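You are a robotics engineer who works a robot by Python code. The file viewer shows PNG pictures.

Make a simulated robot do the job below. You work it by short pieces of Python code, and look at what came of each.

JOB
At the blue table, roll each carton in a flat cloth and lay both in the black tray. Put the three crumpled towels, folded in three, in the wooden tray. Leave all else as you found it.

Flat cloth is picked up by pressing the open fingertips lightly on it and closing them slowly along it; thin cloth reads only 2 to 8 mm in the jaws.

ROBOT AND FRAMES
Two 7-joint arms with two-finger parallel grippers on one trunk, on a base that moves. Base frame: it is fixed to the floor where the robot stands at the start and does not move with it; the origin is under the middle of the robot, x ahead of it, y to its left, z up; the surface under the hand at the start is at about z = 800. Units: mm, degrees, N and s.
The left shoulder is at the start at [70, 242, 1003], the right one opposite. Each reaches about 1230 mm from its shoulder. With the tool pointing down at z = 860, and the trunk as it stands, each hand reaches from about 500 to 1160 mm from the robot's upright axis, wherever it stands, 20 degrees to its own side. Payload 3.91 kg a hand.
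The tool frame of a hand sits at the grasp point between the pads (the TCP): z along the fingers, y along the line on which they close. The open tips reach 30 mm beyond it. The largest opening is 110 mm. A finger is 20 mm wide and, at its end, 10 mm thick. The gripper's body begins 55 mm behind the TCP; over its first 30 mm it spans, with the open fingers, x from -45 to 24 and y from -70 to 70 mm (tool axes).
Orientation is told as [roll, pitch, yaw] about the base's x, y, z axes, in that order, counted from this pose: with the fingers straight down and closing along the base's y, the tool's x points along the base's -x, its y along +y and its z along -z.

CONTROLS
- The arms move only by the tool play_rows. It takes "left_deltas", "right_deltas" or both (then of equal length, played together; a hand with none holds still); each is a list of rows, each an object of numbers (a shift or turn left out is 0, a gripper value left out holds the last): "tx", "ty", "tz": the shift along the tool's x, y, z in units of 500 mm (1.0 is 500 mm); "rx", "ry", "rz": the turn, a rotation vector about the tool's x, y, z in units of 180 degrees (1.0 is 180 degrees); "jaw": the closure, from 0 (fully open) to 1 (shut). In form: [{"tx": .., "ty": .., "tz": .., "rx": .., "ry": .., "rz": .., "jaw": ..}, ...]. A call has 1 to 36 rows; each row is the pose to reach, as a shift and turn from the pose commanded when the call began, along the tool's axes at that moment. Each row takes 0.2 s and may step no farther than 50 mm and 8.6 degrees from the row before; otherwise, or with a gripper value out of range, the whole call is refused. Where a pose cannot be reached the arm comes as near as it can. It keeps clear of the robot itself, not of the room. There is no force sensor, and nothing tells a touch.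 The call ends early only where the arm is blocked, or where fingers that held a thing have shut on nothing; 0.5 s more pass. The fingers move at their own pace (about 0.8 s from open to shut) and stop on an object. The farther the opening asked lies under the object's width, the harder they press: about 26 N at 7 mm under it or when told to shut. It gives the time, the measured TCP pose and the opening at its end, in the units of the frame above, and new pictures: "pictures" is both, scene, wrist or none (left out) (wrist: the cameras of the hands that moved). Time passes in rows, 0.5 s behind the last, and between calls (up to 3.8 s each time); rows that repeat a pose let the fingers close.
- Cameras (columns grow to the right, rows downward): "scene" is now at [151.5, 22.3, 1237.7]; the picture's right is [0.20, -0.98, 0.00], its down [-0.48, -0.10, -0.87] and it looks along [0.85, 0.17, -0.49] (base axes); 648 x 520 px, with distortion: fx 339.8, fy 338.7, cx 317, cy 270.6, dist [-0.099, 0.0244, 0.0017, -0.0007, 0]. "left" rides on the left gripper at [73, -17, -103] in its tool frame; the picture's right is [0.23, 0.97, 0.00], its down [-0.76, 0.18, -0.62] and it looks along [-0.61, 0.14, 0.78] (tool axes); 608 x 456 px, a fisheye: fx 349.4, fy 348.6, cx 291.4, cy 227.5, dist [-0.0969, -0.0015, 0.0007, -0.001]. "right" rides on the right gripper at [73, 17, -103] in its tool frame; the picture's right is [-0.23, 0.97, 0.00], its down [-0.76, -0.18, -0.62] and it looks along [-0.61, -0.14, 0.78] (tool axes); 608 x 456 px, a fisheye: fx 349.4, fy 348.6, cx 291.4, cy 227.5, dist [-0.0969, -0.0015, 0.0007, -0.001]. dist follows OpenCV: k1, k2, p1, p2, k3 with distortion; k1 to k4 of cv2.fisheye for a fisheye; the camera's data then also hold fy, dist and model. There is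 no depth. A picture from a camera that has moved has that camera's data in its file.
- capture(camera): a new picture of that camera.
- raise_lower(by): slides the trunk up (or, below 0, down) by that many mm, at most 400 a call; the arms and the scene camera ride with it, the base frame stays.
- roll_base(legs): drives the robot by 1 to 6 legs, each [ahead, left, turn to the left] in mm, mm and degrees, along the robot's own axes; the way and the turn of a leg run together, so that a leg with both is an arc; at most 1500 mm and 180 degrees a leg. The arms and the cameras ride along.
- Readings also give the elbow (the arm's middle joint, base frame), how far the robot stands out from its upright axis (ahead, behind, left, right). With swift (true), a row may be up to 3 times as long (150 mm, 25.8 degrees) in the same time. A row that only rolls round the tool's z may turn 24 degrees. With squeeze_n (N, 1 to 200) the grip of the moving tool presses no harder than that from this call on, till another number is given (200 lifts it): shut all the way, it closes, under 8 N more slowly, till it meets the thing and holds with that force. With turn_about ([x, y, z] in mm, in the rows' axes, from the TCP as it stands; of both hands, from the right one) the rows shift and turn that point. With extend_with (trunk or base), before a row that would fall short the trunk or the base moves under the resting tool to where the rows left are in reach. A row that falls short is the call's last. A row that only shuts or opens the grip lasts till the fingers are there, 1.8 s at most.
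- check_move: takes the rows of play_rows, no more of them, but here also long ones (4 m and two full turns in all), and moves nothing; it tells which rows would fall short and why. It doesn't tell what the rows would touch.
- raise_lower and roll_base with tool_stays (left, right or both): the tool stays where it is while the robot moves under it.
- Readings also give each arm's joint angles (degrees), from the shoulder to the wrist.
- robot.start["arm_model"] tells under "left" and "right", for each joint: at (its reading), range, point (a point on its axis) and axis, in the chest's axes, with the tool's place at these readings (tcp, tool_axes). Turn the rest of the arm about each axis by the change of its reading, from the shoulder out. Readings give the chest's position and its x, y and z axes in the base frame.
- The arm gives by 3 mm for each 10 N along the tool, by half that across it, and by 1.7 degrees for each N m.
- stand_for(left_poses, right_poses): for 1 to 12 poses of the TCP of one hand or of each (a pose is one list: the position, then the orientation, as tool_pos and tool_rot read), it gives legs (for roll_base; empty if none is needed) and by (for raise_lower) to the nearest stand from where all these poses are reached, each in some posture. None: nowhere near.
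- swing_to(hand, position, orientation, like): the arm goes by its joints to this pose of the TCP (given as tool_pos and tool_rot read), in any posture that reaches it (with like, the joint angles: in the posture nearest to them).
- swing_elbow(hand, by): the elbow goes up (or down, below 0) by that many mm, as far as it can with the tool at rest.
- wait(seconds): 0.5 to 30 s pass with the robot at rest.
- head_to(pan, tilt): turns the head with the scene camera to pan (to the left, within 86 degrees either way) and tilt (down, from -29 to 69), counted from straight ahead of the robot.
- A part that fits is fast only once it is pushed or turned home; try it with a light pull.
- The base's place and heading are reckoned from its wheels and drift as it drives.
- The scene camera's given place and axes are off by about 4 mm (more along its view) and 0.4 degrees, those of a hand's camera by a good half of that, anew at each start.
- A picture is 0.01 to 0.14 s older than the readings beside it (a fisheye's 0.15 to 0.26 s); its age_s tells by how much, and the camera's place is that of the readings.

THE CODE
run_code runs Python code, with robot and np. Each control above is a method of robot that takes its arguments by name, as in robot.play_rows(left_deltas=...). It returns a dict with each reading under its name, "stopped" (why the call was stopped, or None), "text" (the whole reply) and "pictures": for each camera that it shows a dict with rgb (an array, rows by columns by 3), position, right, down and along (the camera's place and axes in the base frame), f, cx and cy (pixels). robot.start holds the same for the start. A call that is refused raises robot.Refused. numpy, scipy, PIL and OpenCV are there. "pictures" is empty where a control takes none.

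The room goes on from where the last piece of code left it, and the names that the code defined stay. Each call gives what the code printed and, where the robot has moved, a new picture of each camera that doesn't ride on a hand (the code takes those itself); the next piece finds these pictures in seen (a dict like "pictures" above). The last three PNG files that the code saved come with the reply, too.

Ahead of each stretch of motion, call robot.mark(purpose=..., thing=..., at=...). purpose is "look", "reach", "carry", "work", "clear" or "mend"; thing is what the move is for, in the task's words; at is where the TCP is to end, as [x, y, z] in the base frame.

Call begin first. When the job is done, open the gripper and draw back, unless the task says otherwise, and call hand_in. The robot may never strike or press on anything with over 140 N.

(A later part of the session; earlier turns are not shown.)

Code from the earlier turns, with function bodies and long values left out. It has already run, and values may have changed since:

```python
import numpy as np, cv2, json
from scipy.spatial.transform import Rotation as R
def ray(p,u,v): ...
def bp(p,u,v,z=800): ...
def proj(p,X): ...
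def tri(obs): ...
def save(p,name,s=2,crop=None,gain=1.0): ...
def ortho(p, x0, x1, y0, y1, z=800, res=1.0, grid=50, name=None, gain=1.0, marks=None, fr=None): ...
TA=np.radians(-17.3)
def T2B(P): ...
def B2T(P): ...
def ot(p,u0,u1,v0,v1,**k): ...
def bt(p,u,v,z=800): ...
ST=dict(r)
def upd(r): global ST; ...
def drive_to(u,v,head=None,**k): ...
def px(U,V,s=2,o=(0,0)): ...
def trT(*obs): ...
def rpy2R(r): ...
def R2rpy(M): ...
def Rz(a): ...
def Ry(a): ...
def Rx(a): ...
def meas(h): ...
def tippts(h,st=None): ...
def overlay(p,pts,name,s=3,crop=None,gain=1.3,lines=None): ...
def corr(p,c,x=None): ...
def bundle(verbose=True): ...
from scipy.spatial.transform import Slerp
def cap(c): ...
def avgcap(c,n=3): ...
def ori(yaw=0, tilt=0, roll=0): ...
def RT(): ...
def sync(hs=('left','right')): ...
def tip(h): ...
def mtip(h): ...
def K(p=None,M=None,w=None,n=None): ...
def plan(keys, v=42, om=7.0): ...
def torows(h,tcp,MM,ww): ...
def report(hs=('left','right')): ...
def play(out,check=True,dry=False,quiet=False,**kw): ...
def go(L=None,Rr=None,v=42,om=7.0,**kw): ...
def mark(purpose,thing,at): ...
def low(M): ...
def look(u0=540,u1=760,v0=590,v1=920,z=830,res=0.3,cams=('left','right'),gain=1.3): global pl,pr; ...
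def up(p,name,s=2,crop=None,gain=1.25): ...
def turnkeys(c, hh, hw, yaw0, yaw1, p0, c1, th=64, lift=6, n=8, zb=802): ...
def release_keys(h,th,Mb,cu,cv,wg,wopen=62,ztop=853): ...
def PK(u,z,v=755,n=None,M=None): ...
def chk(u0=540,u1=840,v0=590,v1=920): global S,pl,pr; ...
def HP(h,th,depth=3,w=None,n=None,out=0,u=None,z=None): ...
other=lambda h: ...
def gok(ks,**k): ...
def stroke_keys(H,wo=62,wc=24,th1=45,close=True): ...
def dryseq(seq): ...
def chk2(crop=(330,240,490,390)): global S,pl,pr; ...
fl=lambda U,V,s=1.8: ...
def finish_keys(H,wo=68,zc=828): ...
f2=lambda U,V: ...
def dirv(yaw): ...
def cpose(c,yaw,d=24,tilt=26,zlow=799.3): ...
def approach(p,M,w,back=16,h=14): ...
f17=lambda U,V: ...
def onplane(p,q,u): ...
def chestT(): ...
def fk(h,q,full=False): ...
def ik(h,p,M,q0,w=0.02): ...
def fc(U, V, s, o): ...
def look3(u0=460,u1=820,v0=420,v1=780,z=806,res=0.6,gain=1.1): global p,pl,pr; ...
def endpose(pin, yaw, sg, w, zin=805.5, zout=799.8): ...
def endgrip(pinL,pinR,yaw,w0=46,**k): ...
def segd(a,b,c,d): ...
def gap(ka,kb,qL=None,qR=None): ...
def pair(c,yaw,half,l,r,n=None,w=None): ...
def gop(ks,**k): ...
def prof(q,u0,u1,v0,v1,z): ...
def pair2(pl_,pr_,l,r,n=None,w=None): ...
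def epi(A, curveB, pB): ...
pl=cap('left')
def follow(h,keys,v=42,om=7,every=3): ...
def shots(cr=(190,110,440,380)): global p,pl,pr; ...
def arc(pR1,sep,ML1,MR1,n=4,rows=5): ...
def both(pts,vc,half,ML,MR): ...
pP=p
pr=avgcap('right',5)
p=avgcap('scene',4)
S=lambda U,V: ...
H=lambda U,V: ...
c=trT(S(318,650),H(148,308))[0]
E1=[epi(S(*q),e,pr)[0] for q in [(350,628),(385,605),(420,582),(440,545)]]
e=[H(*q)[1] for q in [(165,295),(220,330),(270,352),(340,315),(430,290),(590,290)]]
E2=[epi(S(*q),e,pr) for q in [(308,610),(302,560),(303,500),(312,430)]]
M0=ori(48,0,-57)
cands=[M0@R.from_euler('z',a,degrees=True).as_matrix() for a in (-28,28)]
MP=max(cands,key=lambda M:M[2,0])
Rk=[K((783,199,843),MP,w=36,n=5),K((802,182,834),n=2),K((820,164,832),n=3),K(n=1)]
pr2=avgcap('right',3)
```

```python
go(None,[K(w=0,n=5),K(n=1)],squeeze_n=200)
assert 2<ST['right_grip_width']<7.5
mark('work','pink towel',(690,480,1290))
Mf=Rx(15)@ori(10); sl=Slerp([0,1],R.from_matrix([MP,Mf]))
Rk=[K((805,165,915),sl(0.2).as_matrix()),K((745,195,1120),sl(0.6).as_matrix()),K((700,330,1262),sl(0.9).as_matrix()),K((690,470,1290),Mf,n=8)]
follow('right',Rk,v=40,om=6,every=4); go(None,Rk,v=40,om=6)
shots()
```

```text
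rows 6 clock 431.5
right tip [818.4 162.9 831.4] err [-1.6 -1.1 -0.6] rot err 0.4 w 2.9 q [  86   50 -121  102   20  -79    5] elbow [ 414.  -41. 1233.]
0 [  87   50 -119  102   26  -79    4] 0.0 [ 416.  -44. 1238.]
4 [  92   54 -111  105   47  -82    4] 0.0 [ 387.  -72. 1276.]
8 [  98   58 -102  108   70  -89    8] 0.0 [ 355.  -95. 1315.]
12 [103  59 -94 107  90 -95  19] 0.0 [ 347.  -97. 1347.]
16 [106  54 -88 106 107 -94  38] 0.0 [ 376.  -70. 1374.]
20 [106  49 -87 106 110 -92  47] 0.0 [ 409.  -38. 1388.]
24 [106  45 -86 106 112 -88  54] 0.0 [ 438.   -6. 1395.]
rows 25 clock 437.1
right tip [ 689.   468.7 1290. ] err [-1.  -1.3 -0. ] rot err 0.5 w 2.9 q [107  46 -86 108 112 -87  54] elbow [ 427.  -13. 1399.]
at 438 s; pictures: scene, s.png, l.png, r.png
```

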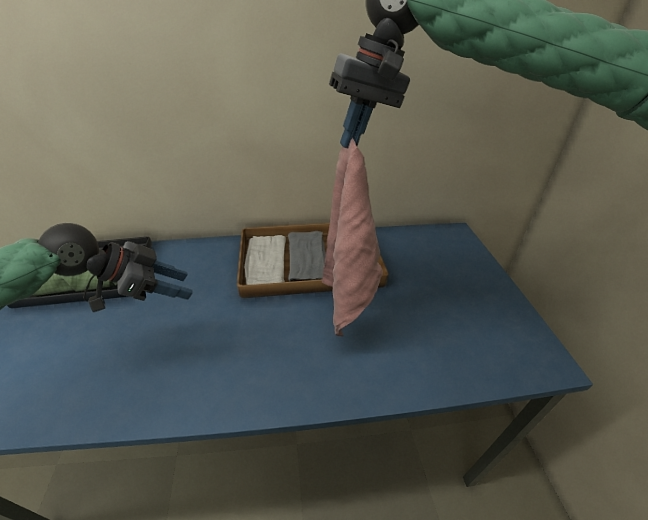

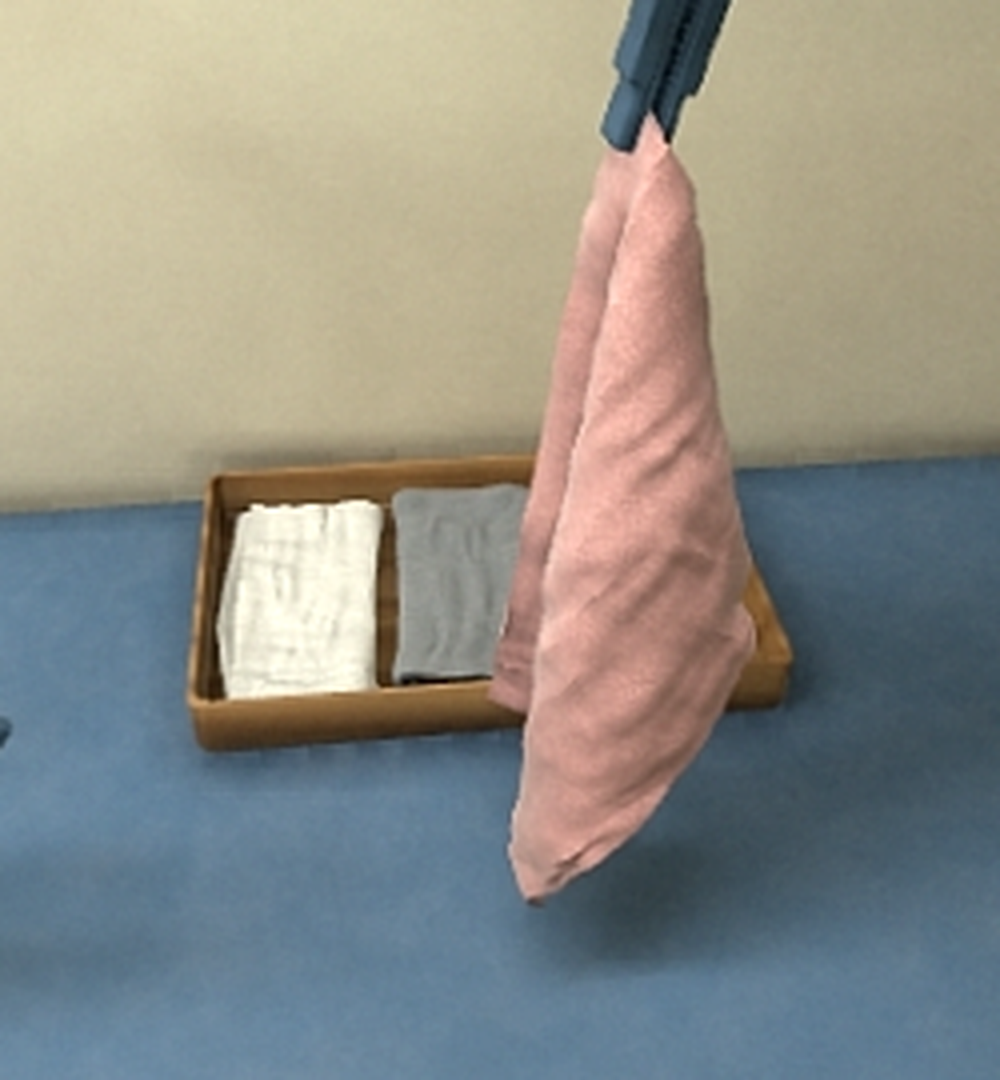

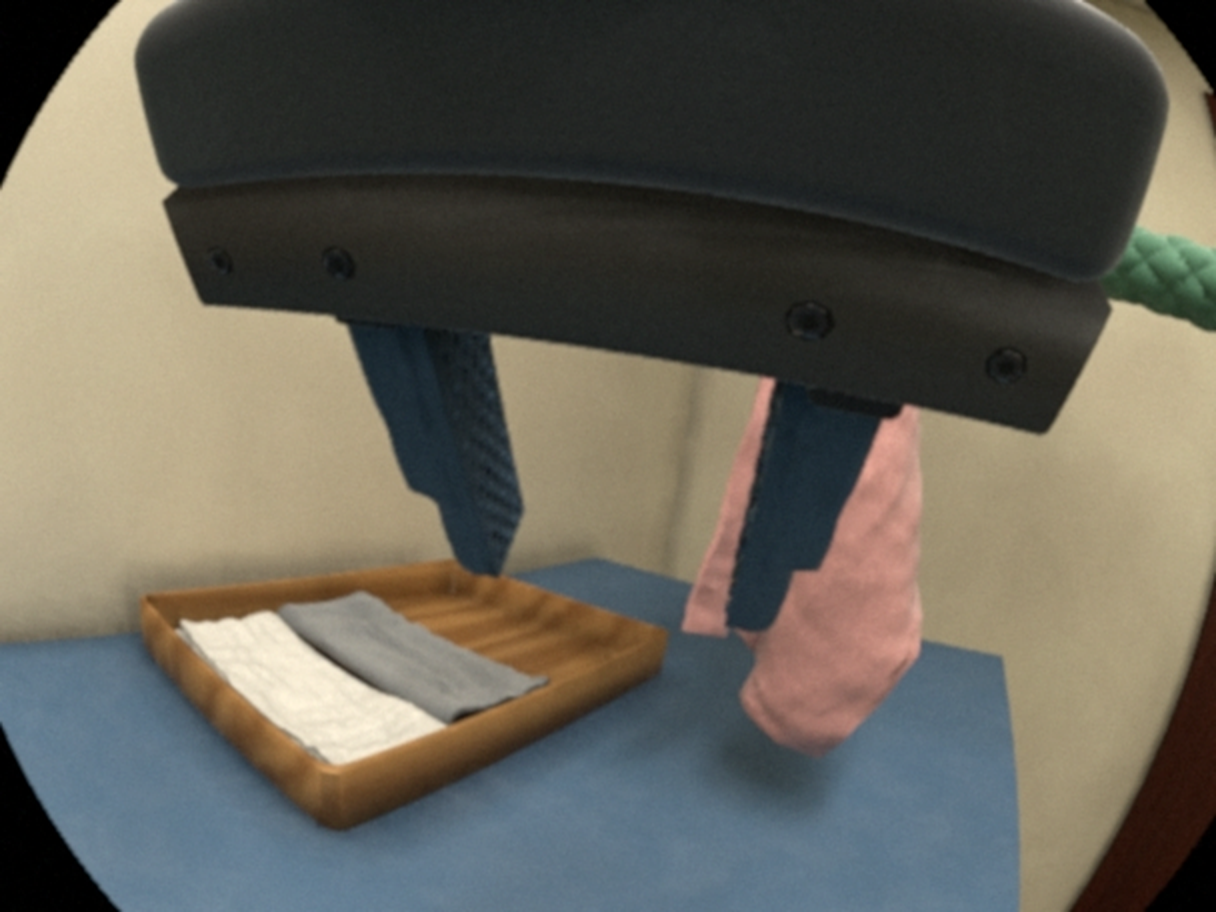

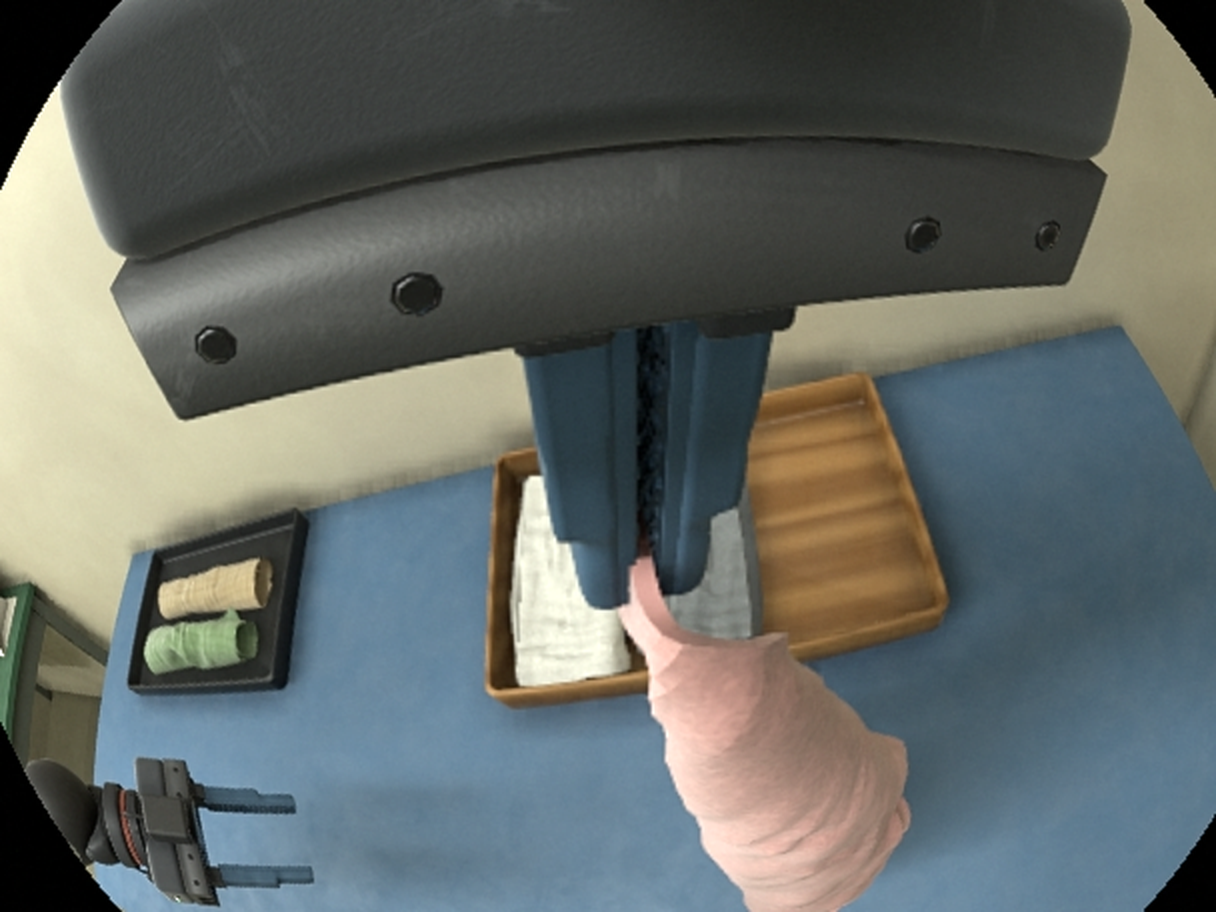

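```python
S=lambda U,V:(p,px(U,V,4,(190,110)))
print('left corner',trT(S(492,697),(pl,f2(683,630))))
print('bottom',trT(S(535,903),(pl,f2(812,756))),trT(S(535,903),(pl,f2(742,700))))
print('right bulge',trT(S(755,640),(pr,f2(905,742))),trT(S(755,640),(pr,f2(908,820))))
shots()
```

```text
left corner (array([733.7, 525.4, 931.2]), [0.2, 0.2])
bottom (array([630.3, 510. , 862.3]), [2.6, 2.6]) (array([664.7, 506.9, 867.3]), [32.6, 32.6])
right bulge (array([695.7, 378.7, 996.8]), [0.9, 0.9]) (array([ 641.8,  394. , 1043.4]), [2.9, 2.9])
at 442 s; pictures: s.png, l.png, r.png
```

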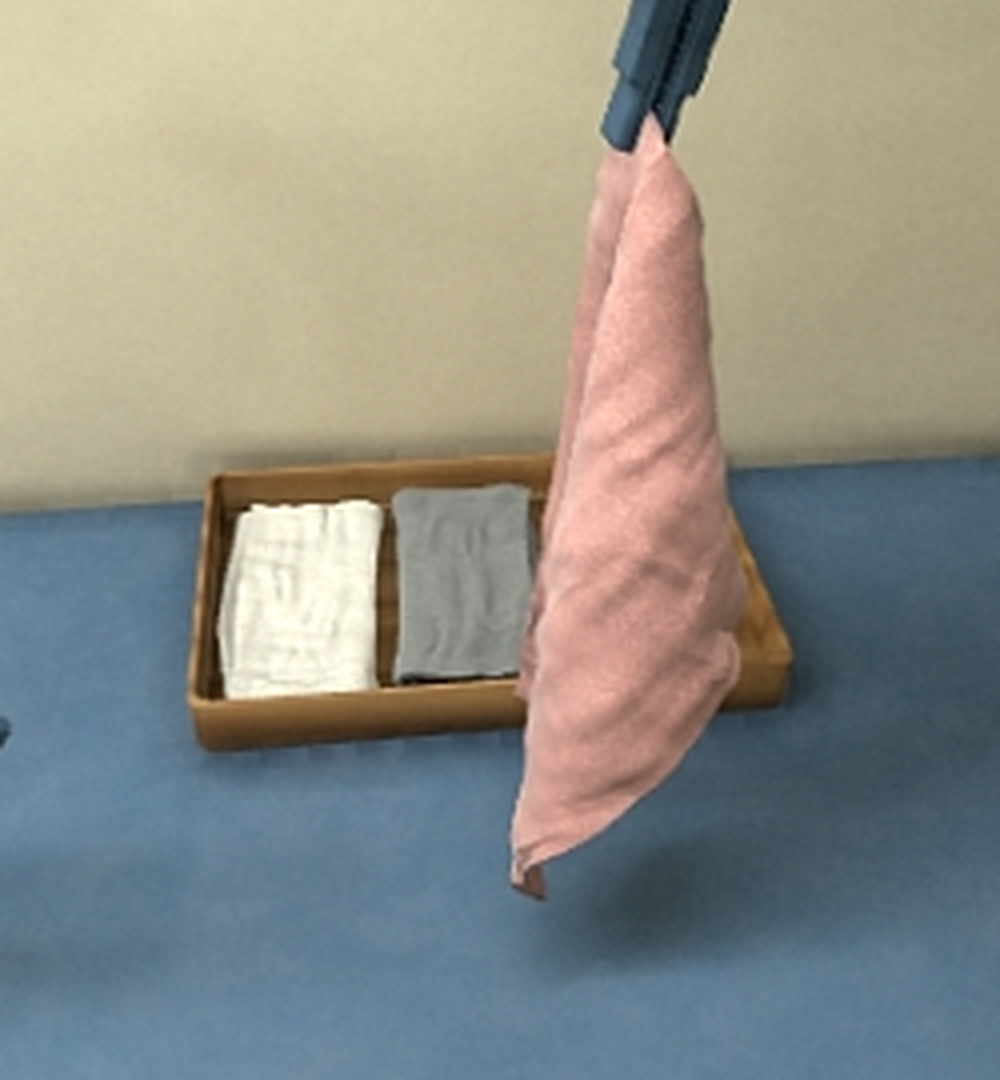

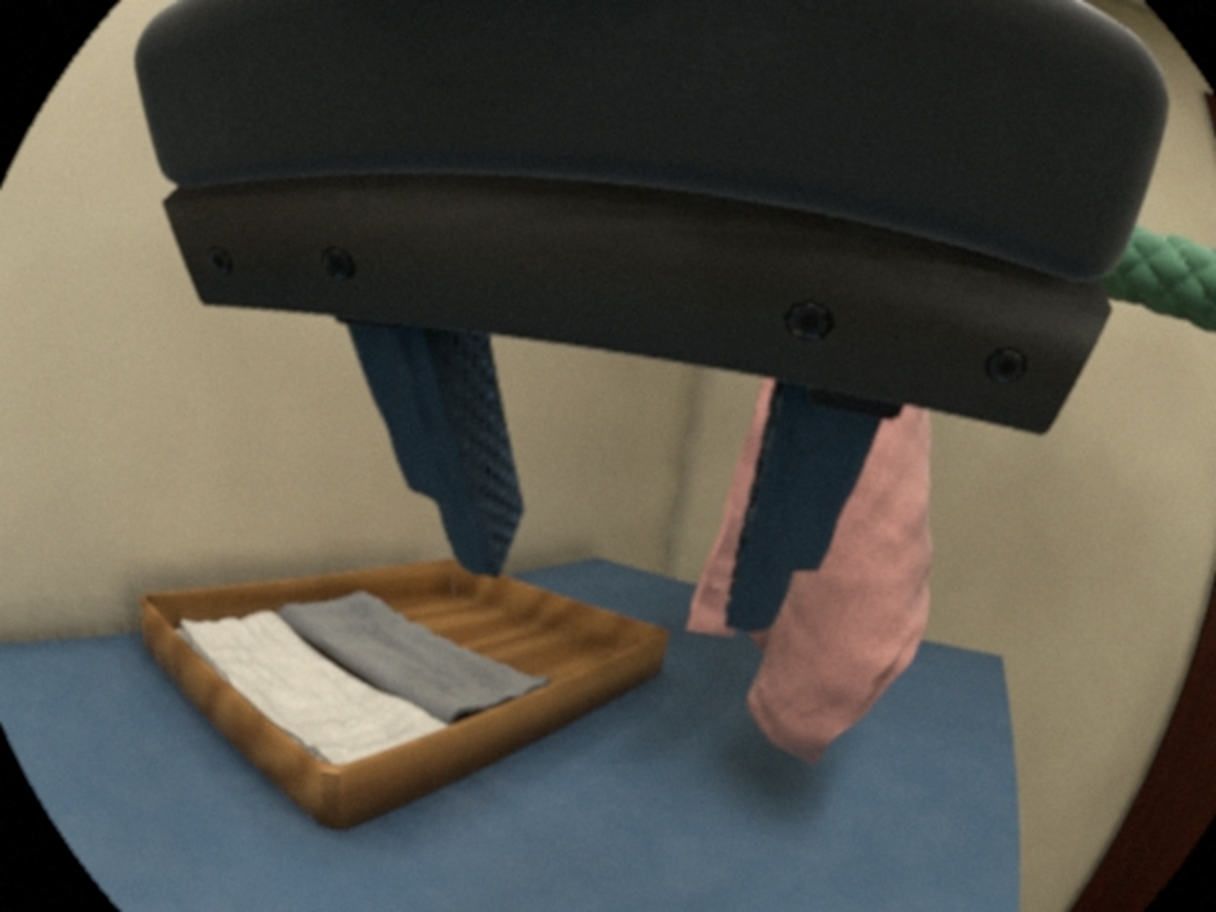

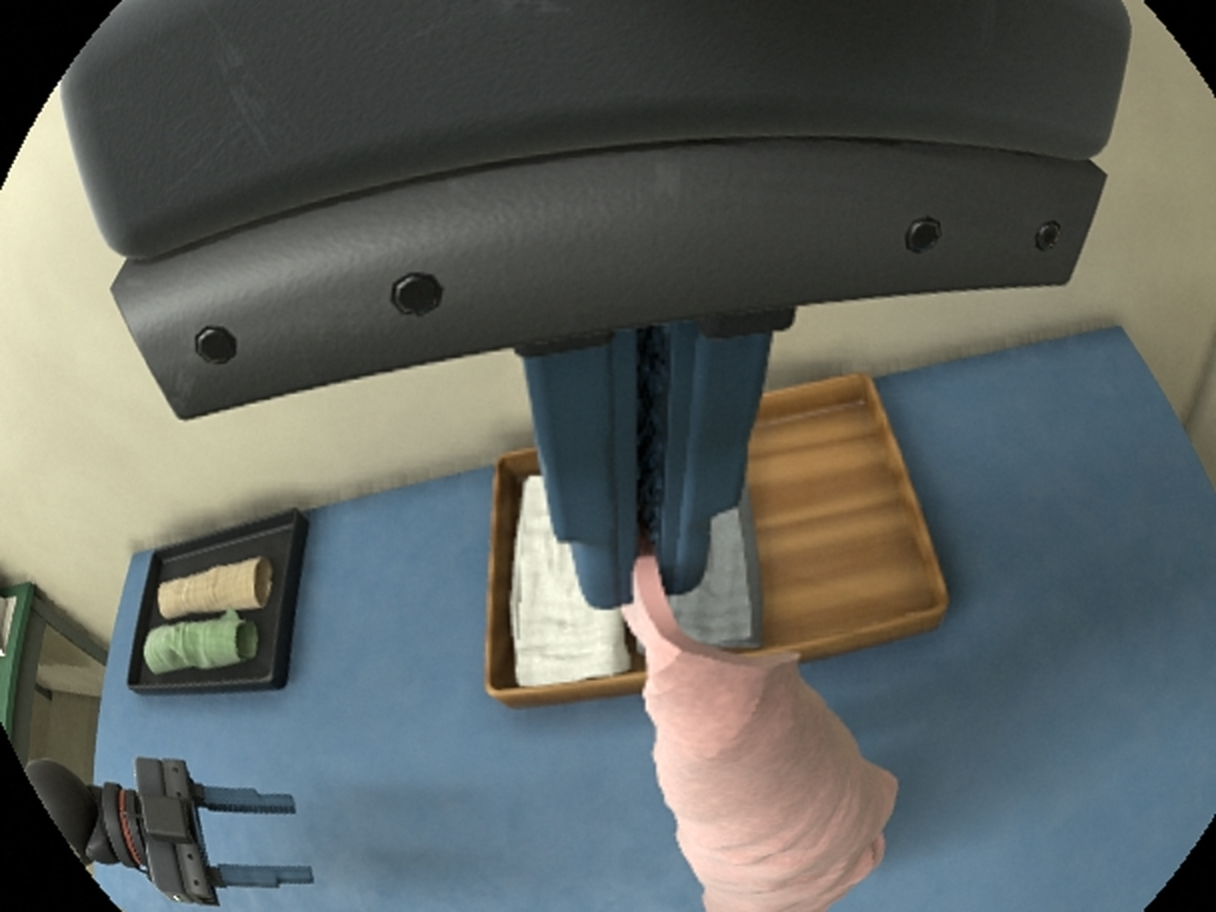

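```python
mark('reach','pink towel',(660,540,1080))
Rk=[K((690,470,1284),ori(108,6,0),n=17)]; Lk=[K((625,690,1075),ori(-74,66),w=48,n=17)]
follow('right',Rk,every=4); go(Lk,Rk)
shots()
```

```text
0 [106  44 -86 106 112 -89  48] 0.0 [ 440.   -4. 1394.]
4 [104  43 -84 105 112 -92  25] 0.0 [ 449.    4. 1386.]
8 [103  42 -82 104 111 -95   3] 0.0 [ 457.   12. 1379.]
12 [102  41 -81 104 109 -98 -19] 0.0 [ 464.   18. 1374.]
16 [ 101   41  -80  104  107 -100  -41] 0.0 [ 469.   23. 1369.]
rows 17 clock 446.7
left tip [ 625.3  689.9 1075.2] err [ 0.3 -0.1  0.2] rot err 0.2 w 49.0 q [ 56  62 -64 127  98 -32 -26] elbow [ 283. 1298. 1134.]
right tip [ 688.6  467.9 1284.2] err [-1.4 -2.1  0.2] rot err 0.4 w 2.9 q [ 101   42  -79  106  107 -100  -40] elbow [ 460.   17. 1370.]
at 447 s; pictures: scene, s.png, l.png, r.png
```

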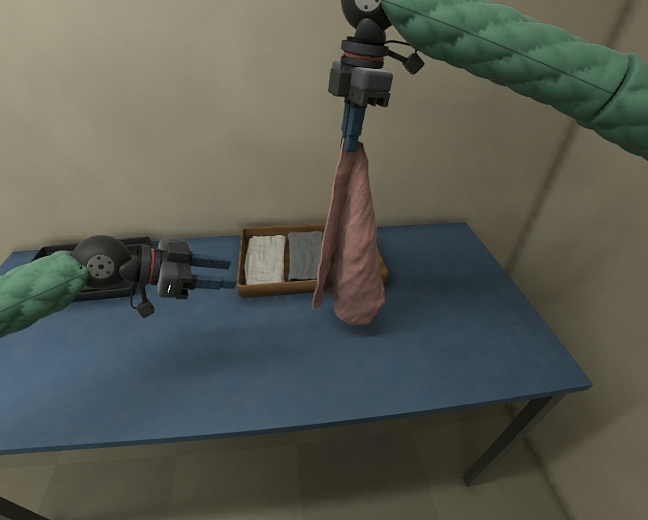

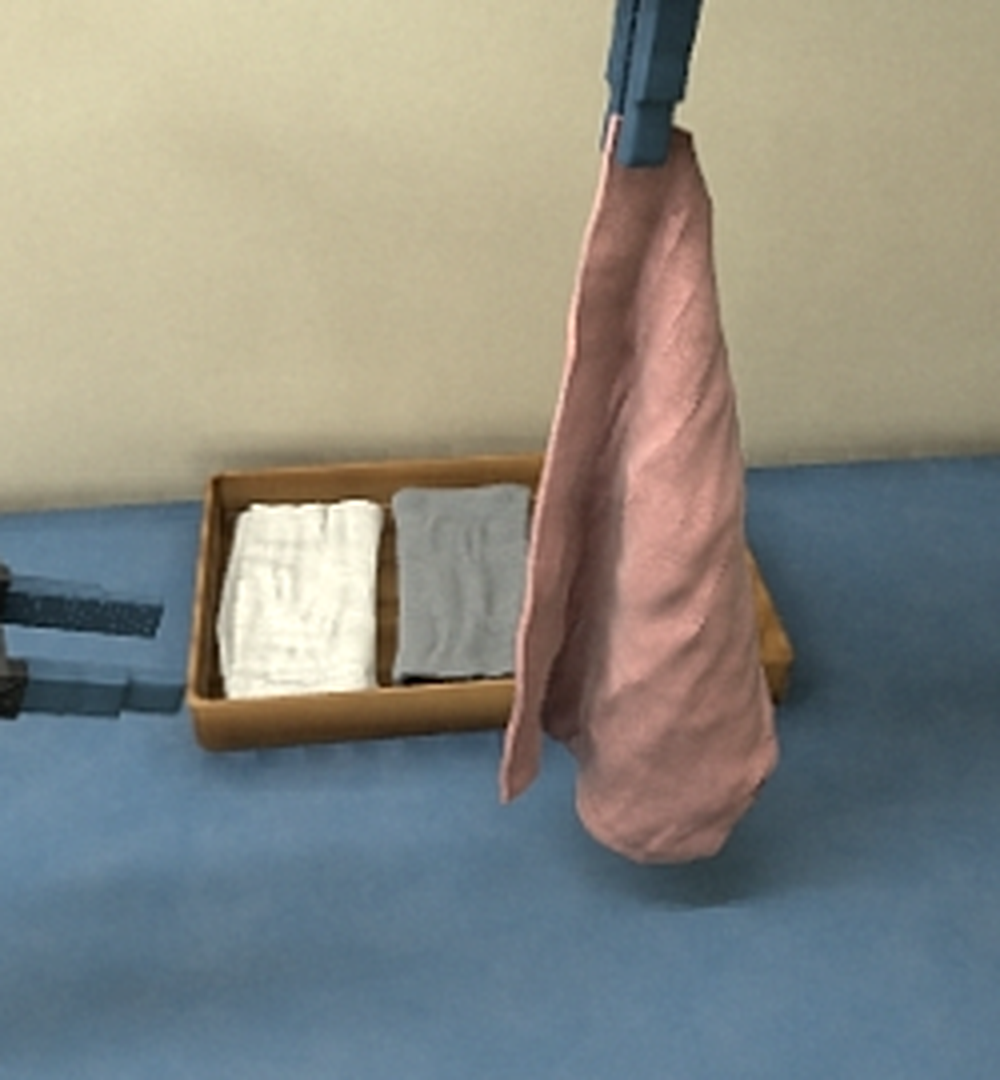

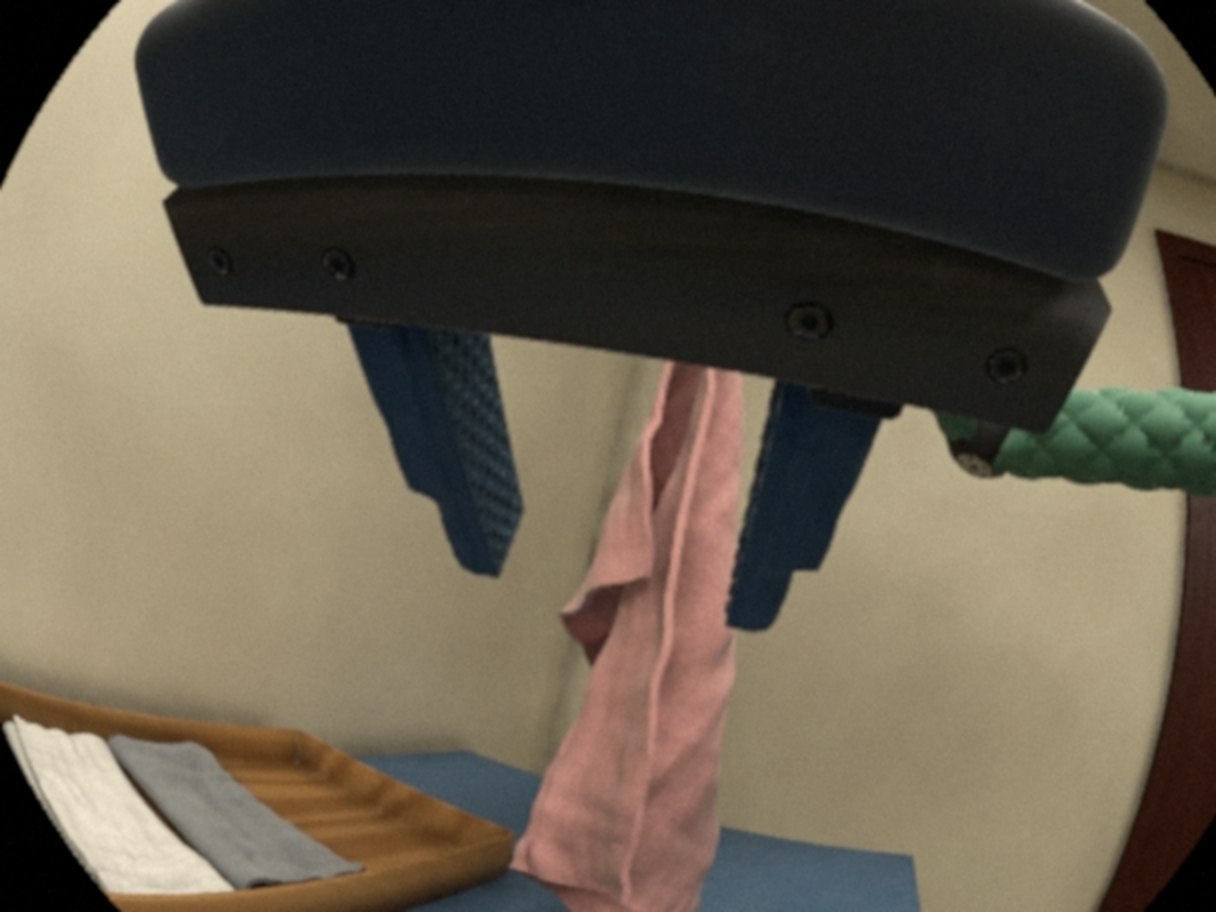

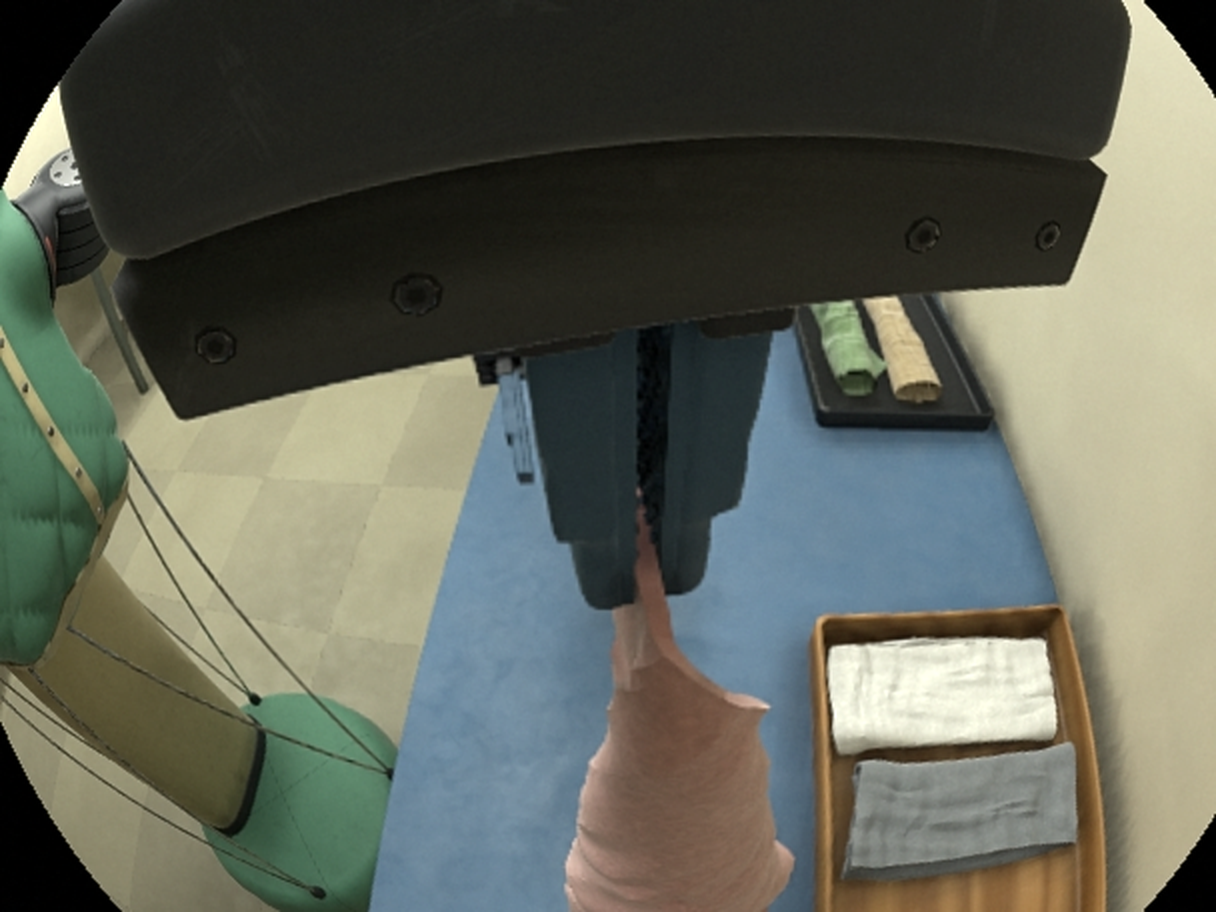

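```python
p=cap('scene'); pl=cap('left'); pr=cap('right')
up(pl,'l.png',6,crop=(255,175,395,360),gain=1.6); up(pr,'r.png',6,crop=(275,280,410,456),gain=1.6)
save(p,'s.png',6,crop=(290,130,400,335),gain=1.6)
```

```text
at 449 s; pictures: l.png, r.png, s.png
```

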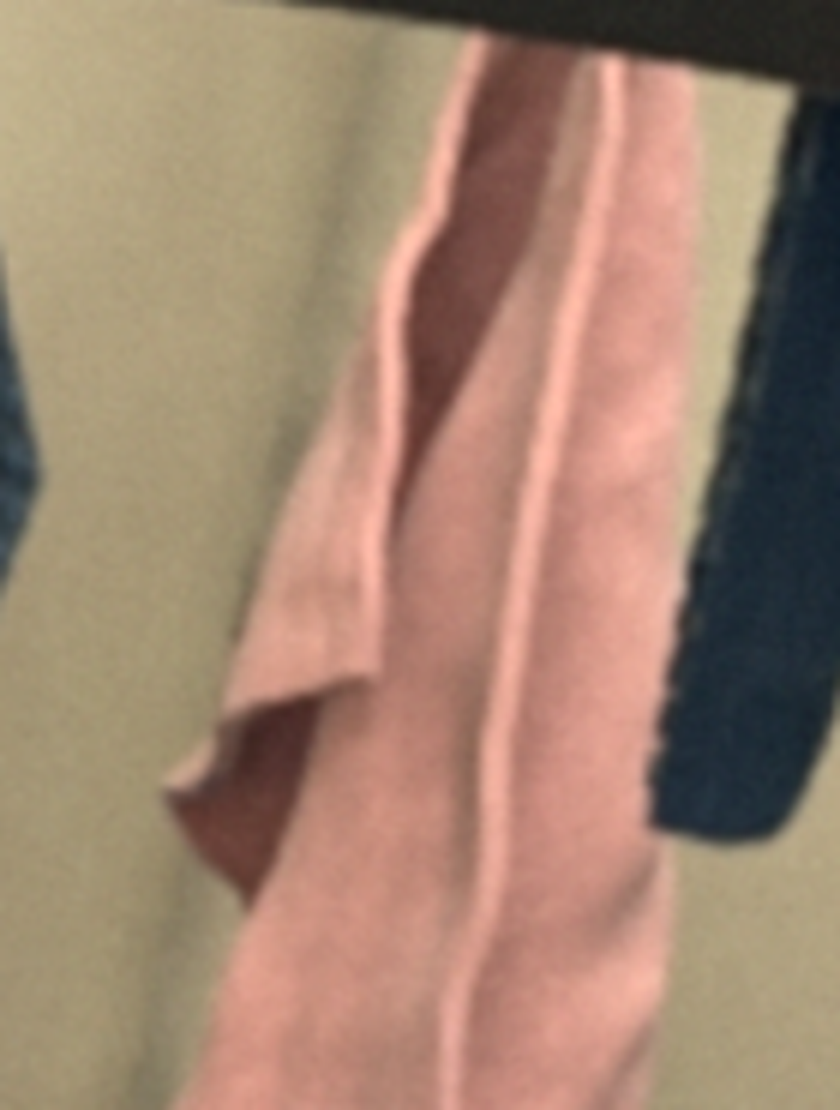

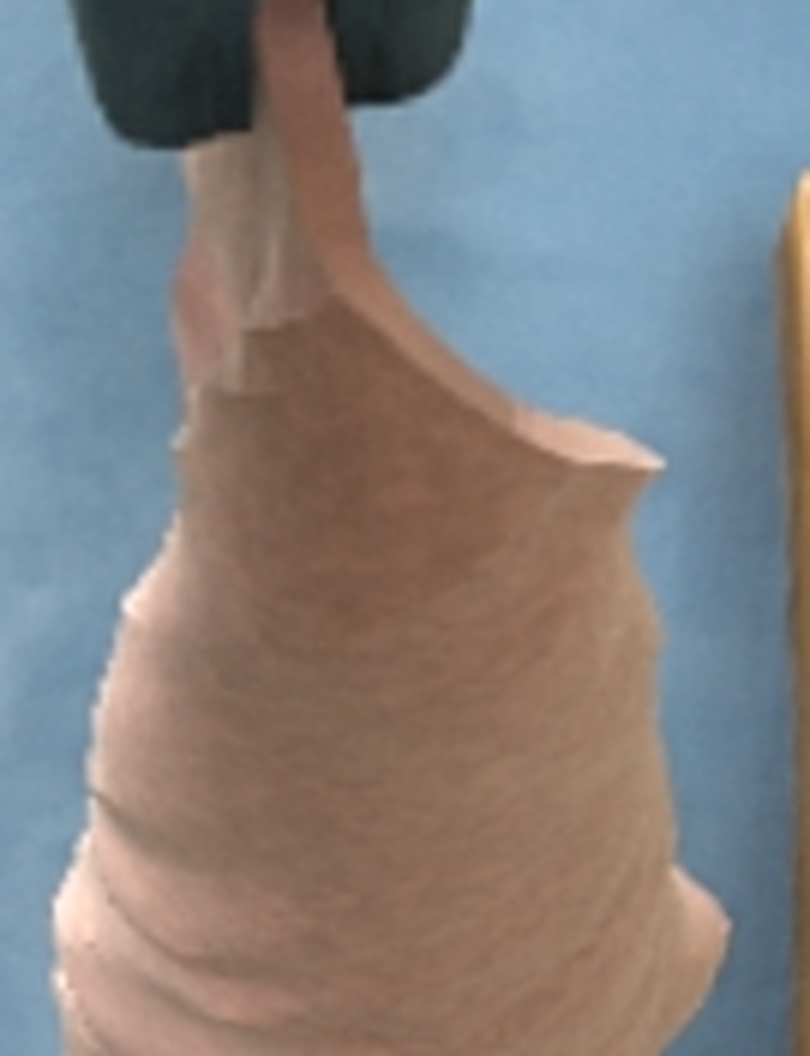

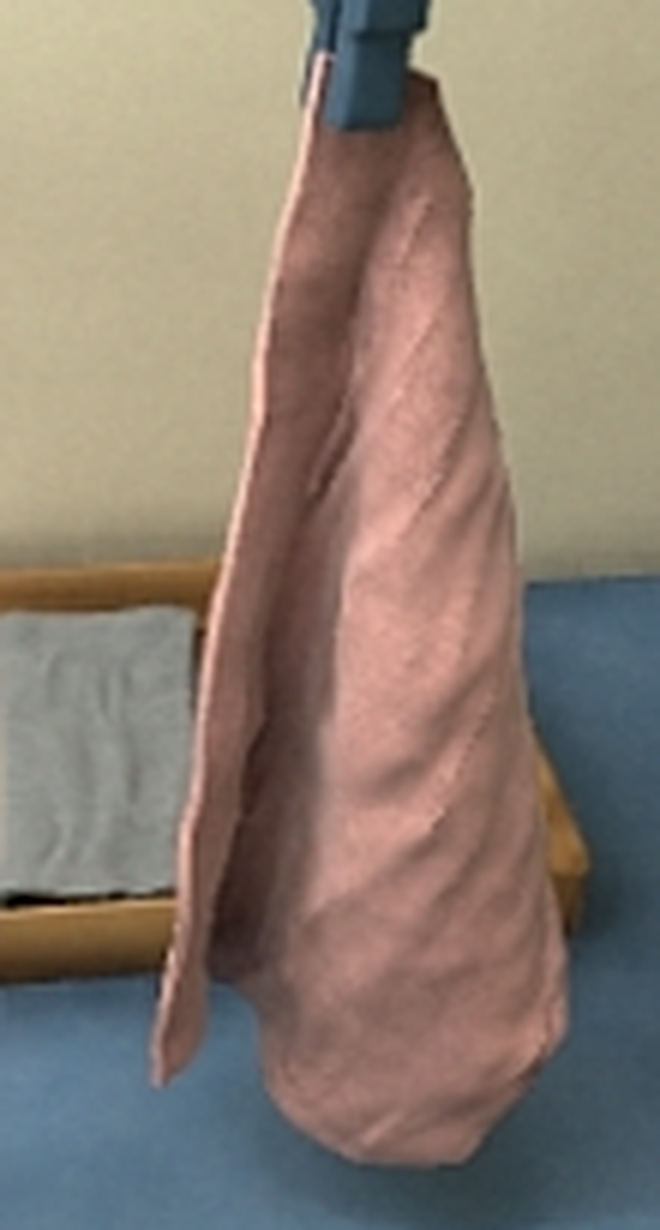

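```python
Lq=lambda U,V:(pl,fc(U,V,6,(255,175))); Rq=lambda U,V:(pr,fc(U,V,6,(275,280))); S=lambda U,V:(p,px(U,V,6,(290,130)))
print('outer fold',trT(Lq(165,790),Rq(728,930)))
e=[Lq(*q)[1] for q in [(480,35),(450,130),(430,215),(395,270),(388,380),(380,500),(370,600),(372,675)]]
print('edge',epi(Rq(650,455),e,pl))
def rayT(o,ts):
    d=Rz(-np.degrees(TA))@ray(o[0],*o[1]); d/=np.linalg.norm(d); oT=B2T(o[0]['position']); return [oT+d*t for t in ts]
for X in rayT(Lq(375,675),range(330,440,15)): print(X.round(),np.linalg.norm(X-mtip('right')).round())
e=[S(*q)[1] for q in [(320,60),(270,280),(255,420),(215,620),(190,800),(175,950),(158,1080)]]
for q in [(610,100),(550,400),(500,720),(455,1000)]: print('long edge',epi(Lq(*q),e,p))
```

```text
outer fold (array([ 763. ,  436.9, 1063.1]), [0.0, 0.0])
edge (array([ 722.,  457., 1228.]), [1.4, 1.4])
[ 687.  524. 1088.] 204.0
[ 693.  510. 1089.] 200.0
[ 698.  496. 1090.] 196.0
[ 704.  482. 1091.] 194.0
[ 709.  469. 1093.] 193.0
[ 715.  455. 1094.] 193.0
[ 721.  441. 1095.] 194.0
[ 726.  427. 1096.] 196.0
long edge (array([ 677.,  493., 1200.]), [0.1, 0.1])
long edge (array([ 675.,  502., 1141.]), [0.4, 0.4])
long edge (array([ 670.,  510., 1085.]), [0.2, 0.2])
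long edge (array([ 666.,  515., 1039.]), [0.3, 0.3])
at 449 s; pictures: none, as the robot has not moved
```

```python
qL=[70,46,-95,120,70,-81,-20]; qR=[80,40,-101,95,101,-70,-50]
def chk(name,a,b):
    global qL,qR
    ql,el=ik('left',a['p'],a['M'],qL); qr,er=ik('right',b['p'],b['M'],qR)
    print(name,ql.round().astype(int),round(el,1),qr.round().astype(int),round(er,1),gap(a,b,ql,qr)[0][:2]); qL,qR=ql,qr
A=np.array
for v0 in (340,):
    chk('near/far right',K(A([520,v0+17,804.]),ori(-135,-12)),K(A([738,v0+17,804.]),ori(135,22)))
    chk('fold A',K(A([520,v0+230,832.]),Rx(-35)@ori(-135,-12)),K(A([738,v0+230,832.]),Rx(-35)@ori(135,22)))
    chk('near/far left',K(A([520,v0+368,804.]),ori(-45,22)),K(A([738,v0+368,804.]),ori(45,-12)))
    chk('fold B',K(A([520,v0+160,832.]),Rx(35)@ori(-45,22)),K(A([738,v0+160,832.]),Rx(35)@ori(45,-12)))
    chk('ends',K(A([535,v0+192,804.]),ori(-90,0,17)),K(A([720,v0+192,804.]),ori(90,0,17)))
    chk('tray',K(A([893,374,825.]),ori(-90,8,9)),K(A([1077,374,825.]),ori(90,5,-17)))
print(trT(S(160,1082),(pl,f2(610,895))))
up(pl,'l.png',2,gain=1.5)
```

```text
near/far right [  73    2 -103  100   64  -91  -32] 0.0 [ 76  45 -99  88 103 -73 -97] 0.0 [(205, 'body', 'body'), (211, 'cam', 'body')]
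fold A [ 66  41 -97 126  53 -57 -41] 0.0 [  84   16 -109   80   94  -92  -66] 0.0 [(205, 'body', 'body'), (211, 'cam', 'body')]
near/far left [ 50  53 -82 131  44 -68  35] 0.0 [  81    8 -106   76   90  -82   24] 0.0 [(205, 'body', 'body'), (211, 'body', 'cam')]
fold B [  62   14  -93  114   49 -113   47] 0.0 [ 73  40 -93  93 101 -62  -2] 0.0 [(205, 'body', 'body'), (211, 'body', 'cam')]
ends [ 67  25 -99 120  46 -87   9] 0.0 [  78   27 -102   87   95  -81  -32] 0.0 [(170, 'body', 'body'), (205, 'body', 'hand')]
tray [ 70   0 -83  57  66 -73 -32] 0.0 [ 79  19 -98  41  89 -57 -66] 0.0 [(97, 'body', 'body'), (99, 'fore', 'fore')]
(array([660.4, 524.4, 921.8]), [3.9, 3.9])
at 449 s; pictures: l.png
```

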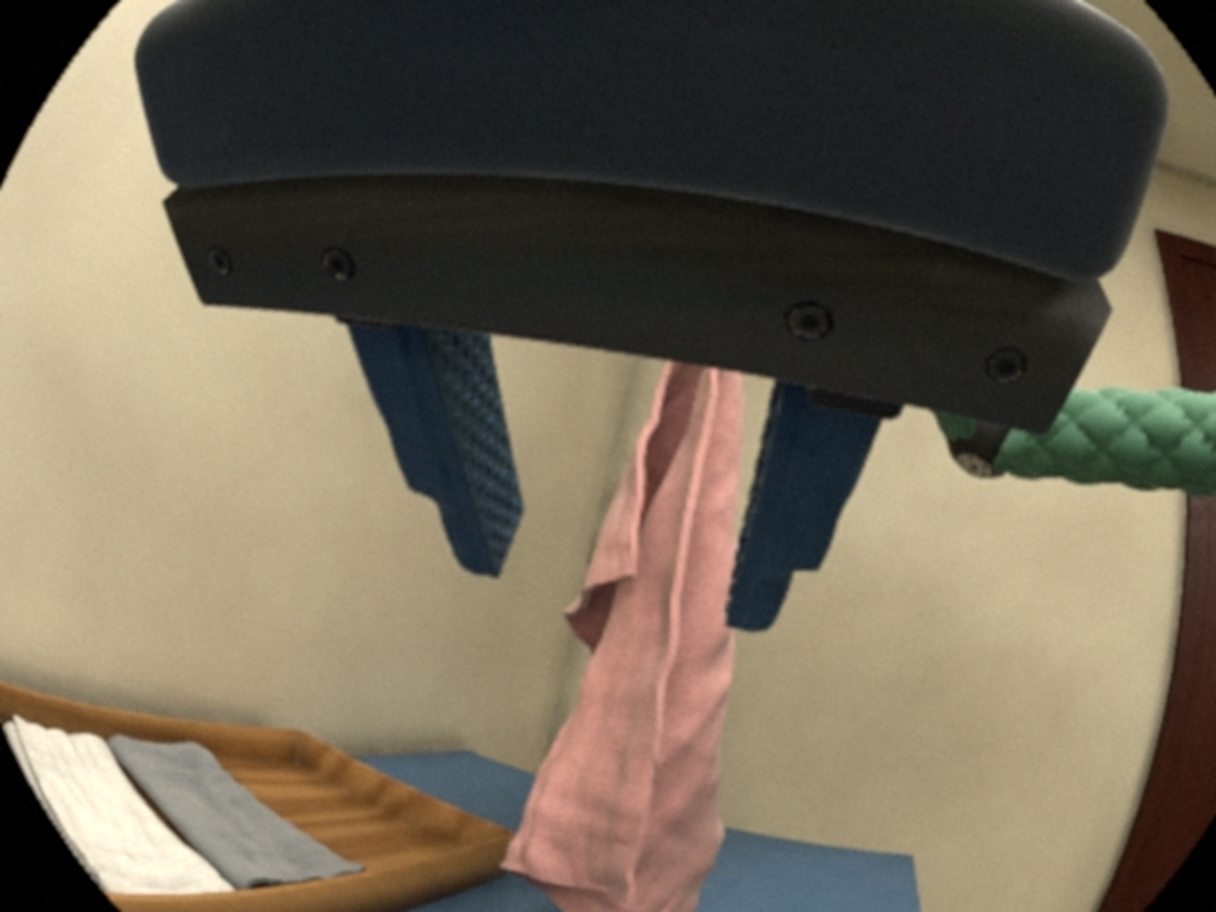

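```python
mark('reach','pink towel',(668,505,930))
Lk=[K((612,620,975),ori(-62,70),w=50),K((618,576,932),ori(-56,76),w=50,n=4)]
follow('left',Lk); go(Lk)
shots()
```

```text
0 [ 53  60 -66 127  88 -28 -19] 0.0 [ 290. 1287. 1115.]
3 [ 37  52 -58 128  52 -28   6] 0.0 [ 274. 1239. 1005.]
6 [ 27  44 -53 126  38 -27  11] 0.0 [ 247. 1189.  926.]
7 [ 24  42 -51 125  34 -27  11] 0.0 [ 238. 1173.  905.]
rows 8 clock 451.8
left tip [618.5 576.4 932.4] err [0.5 0.4 0.4] rot err 0.3 w 49.0 q [ 26  43 -54 126  30 -26  17] elbow [ 246. 1185.  920.]
at 452 s; pictures: scene, s.png, l.png, r.png
```

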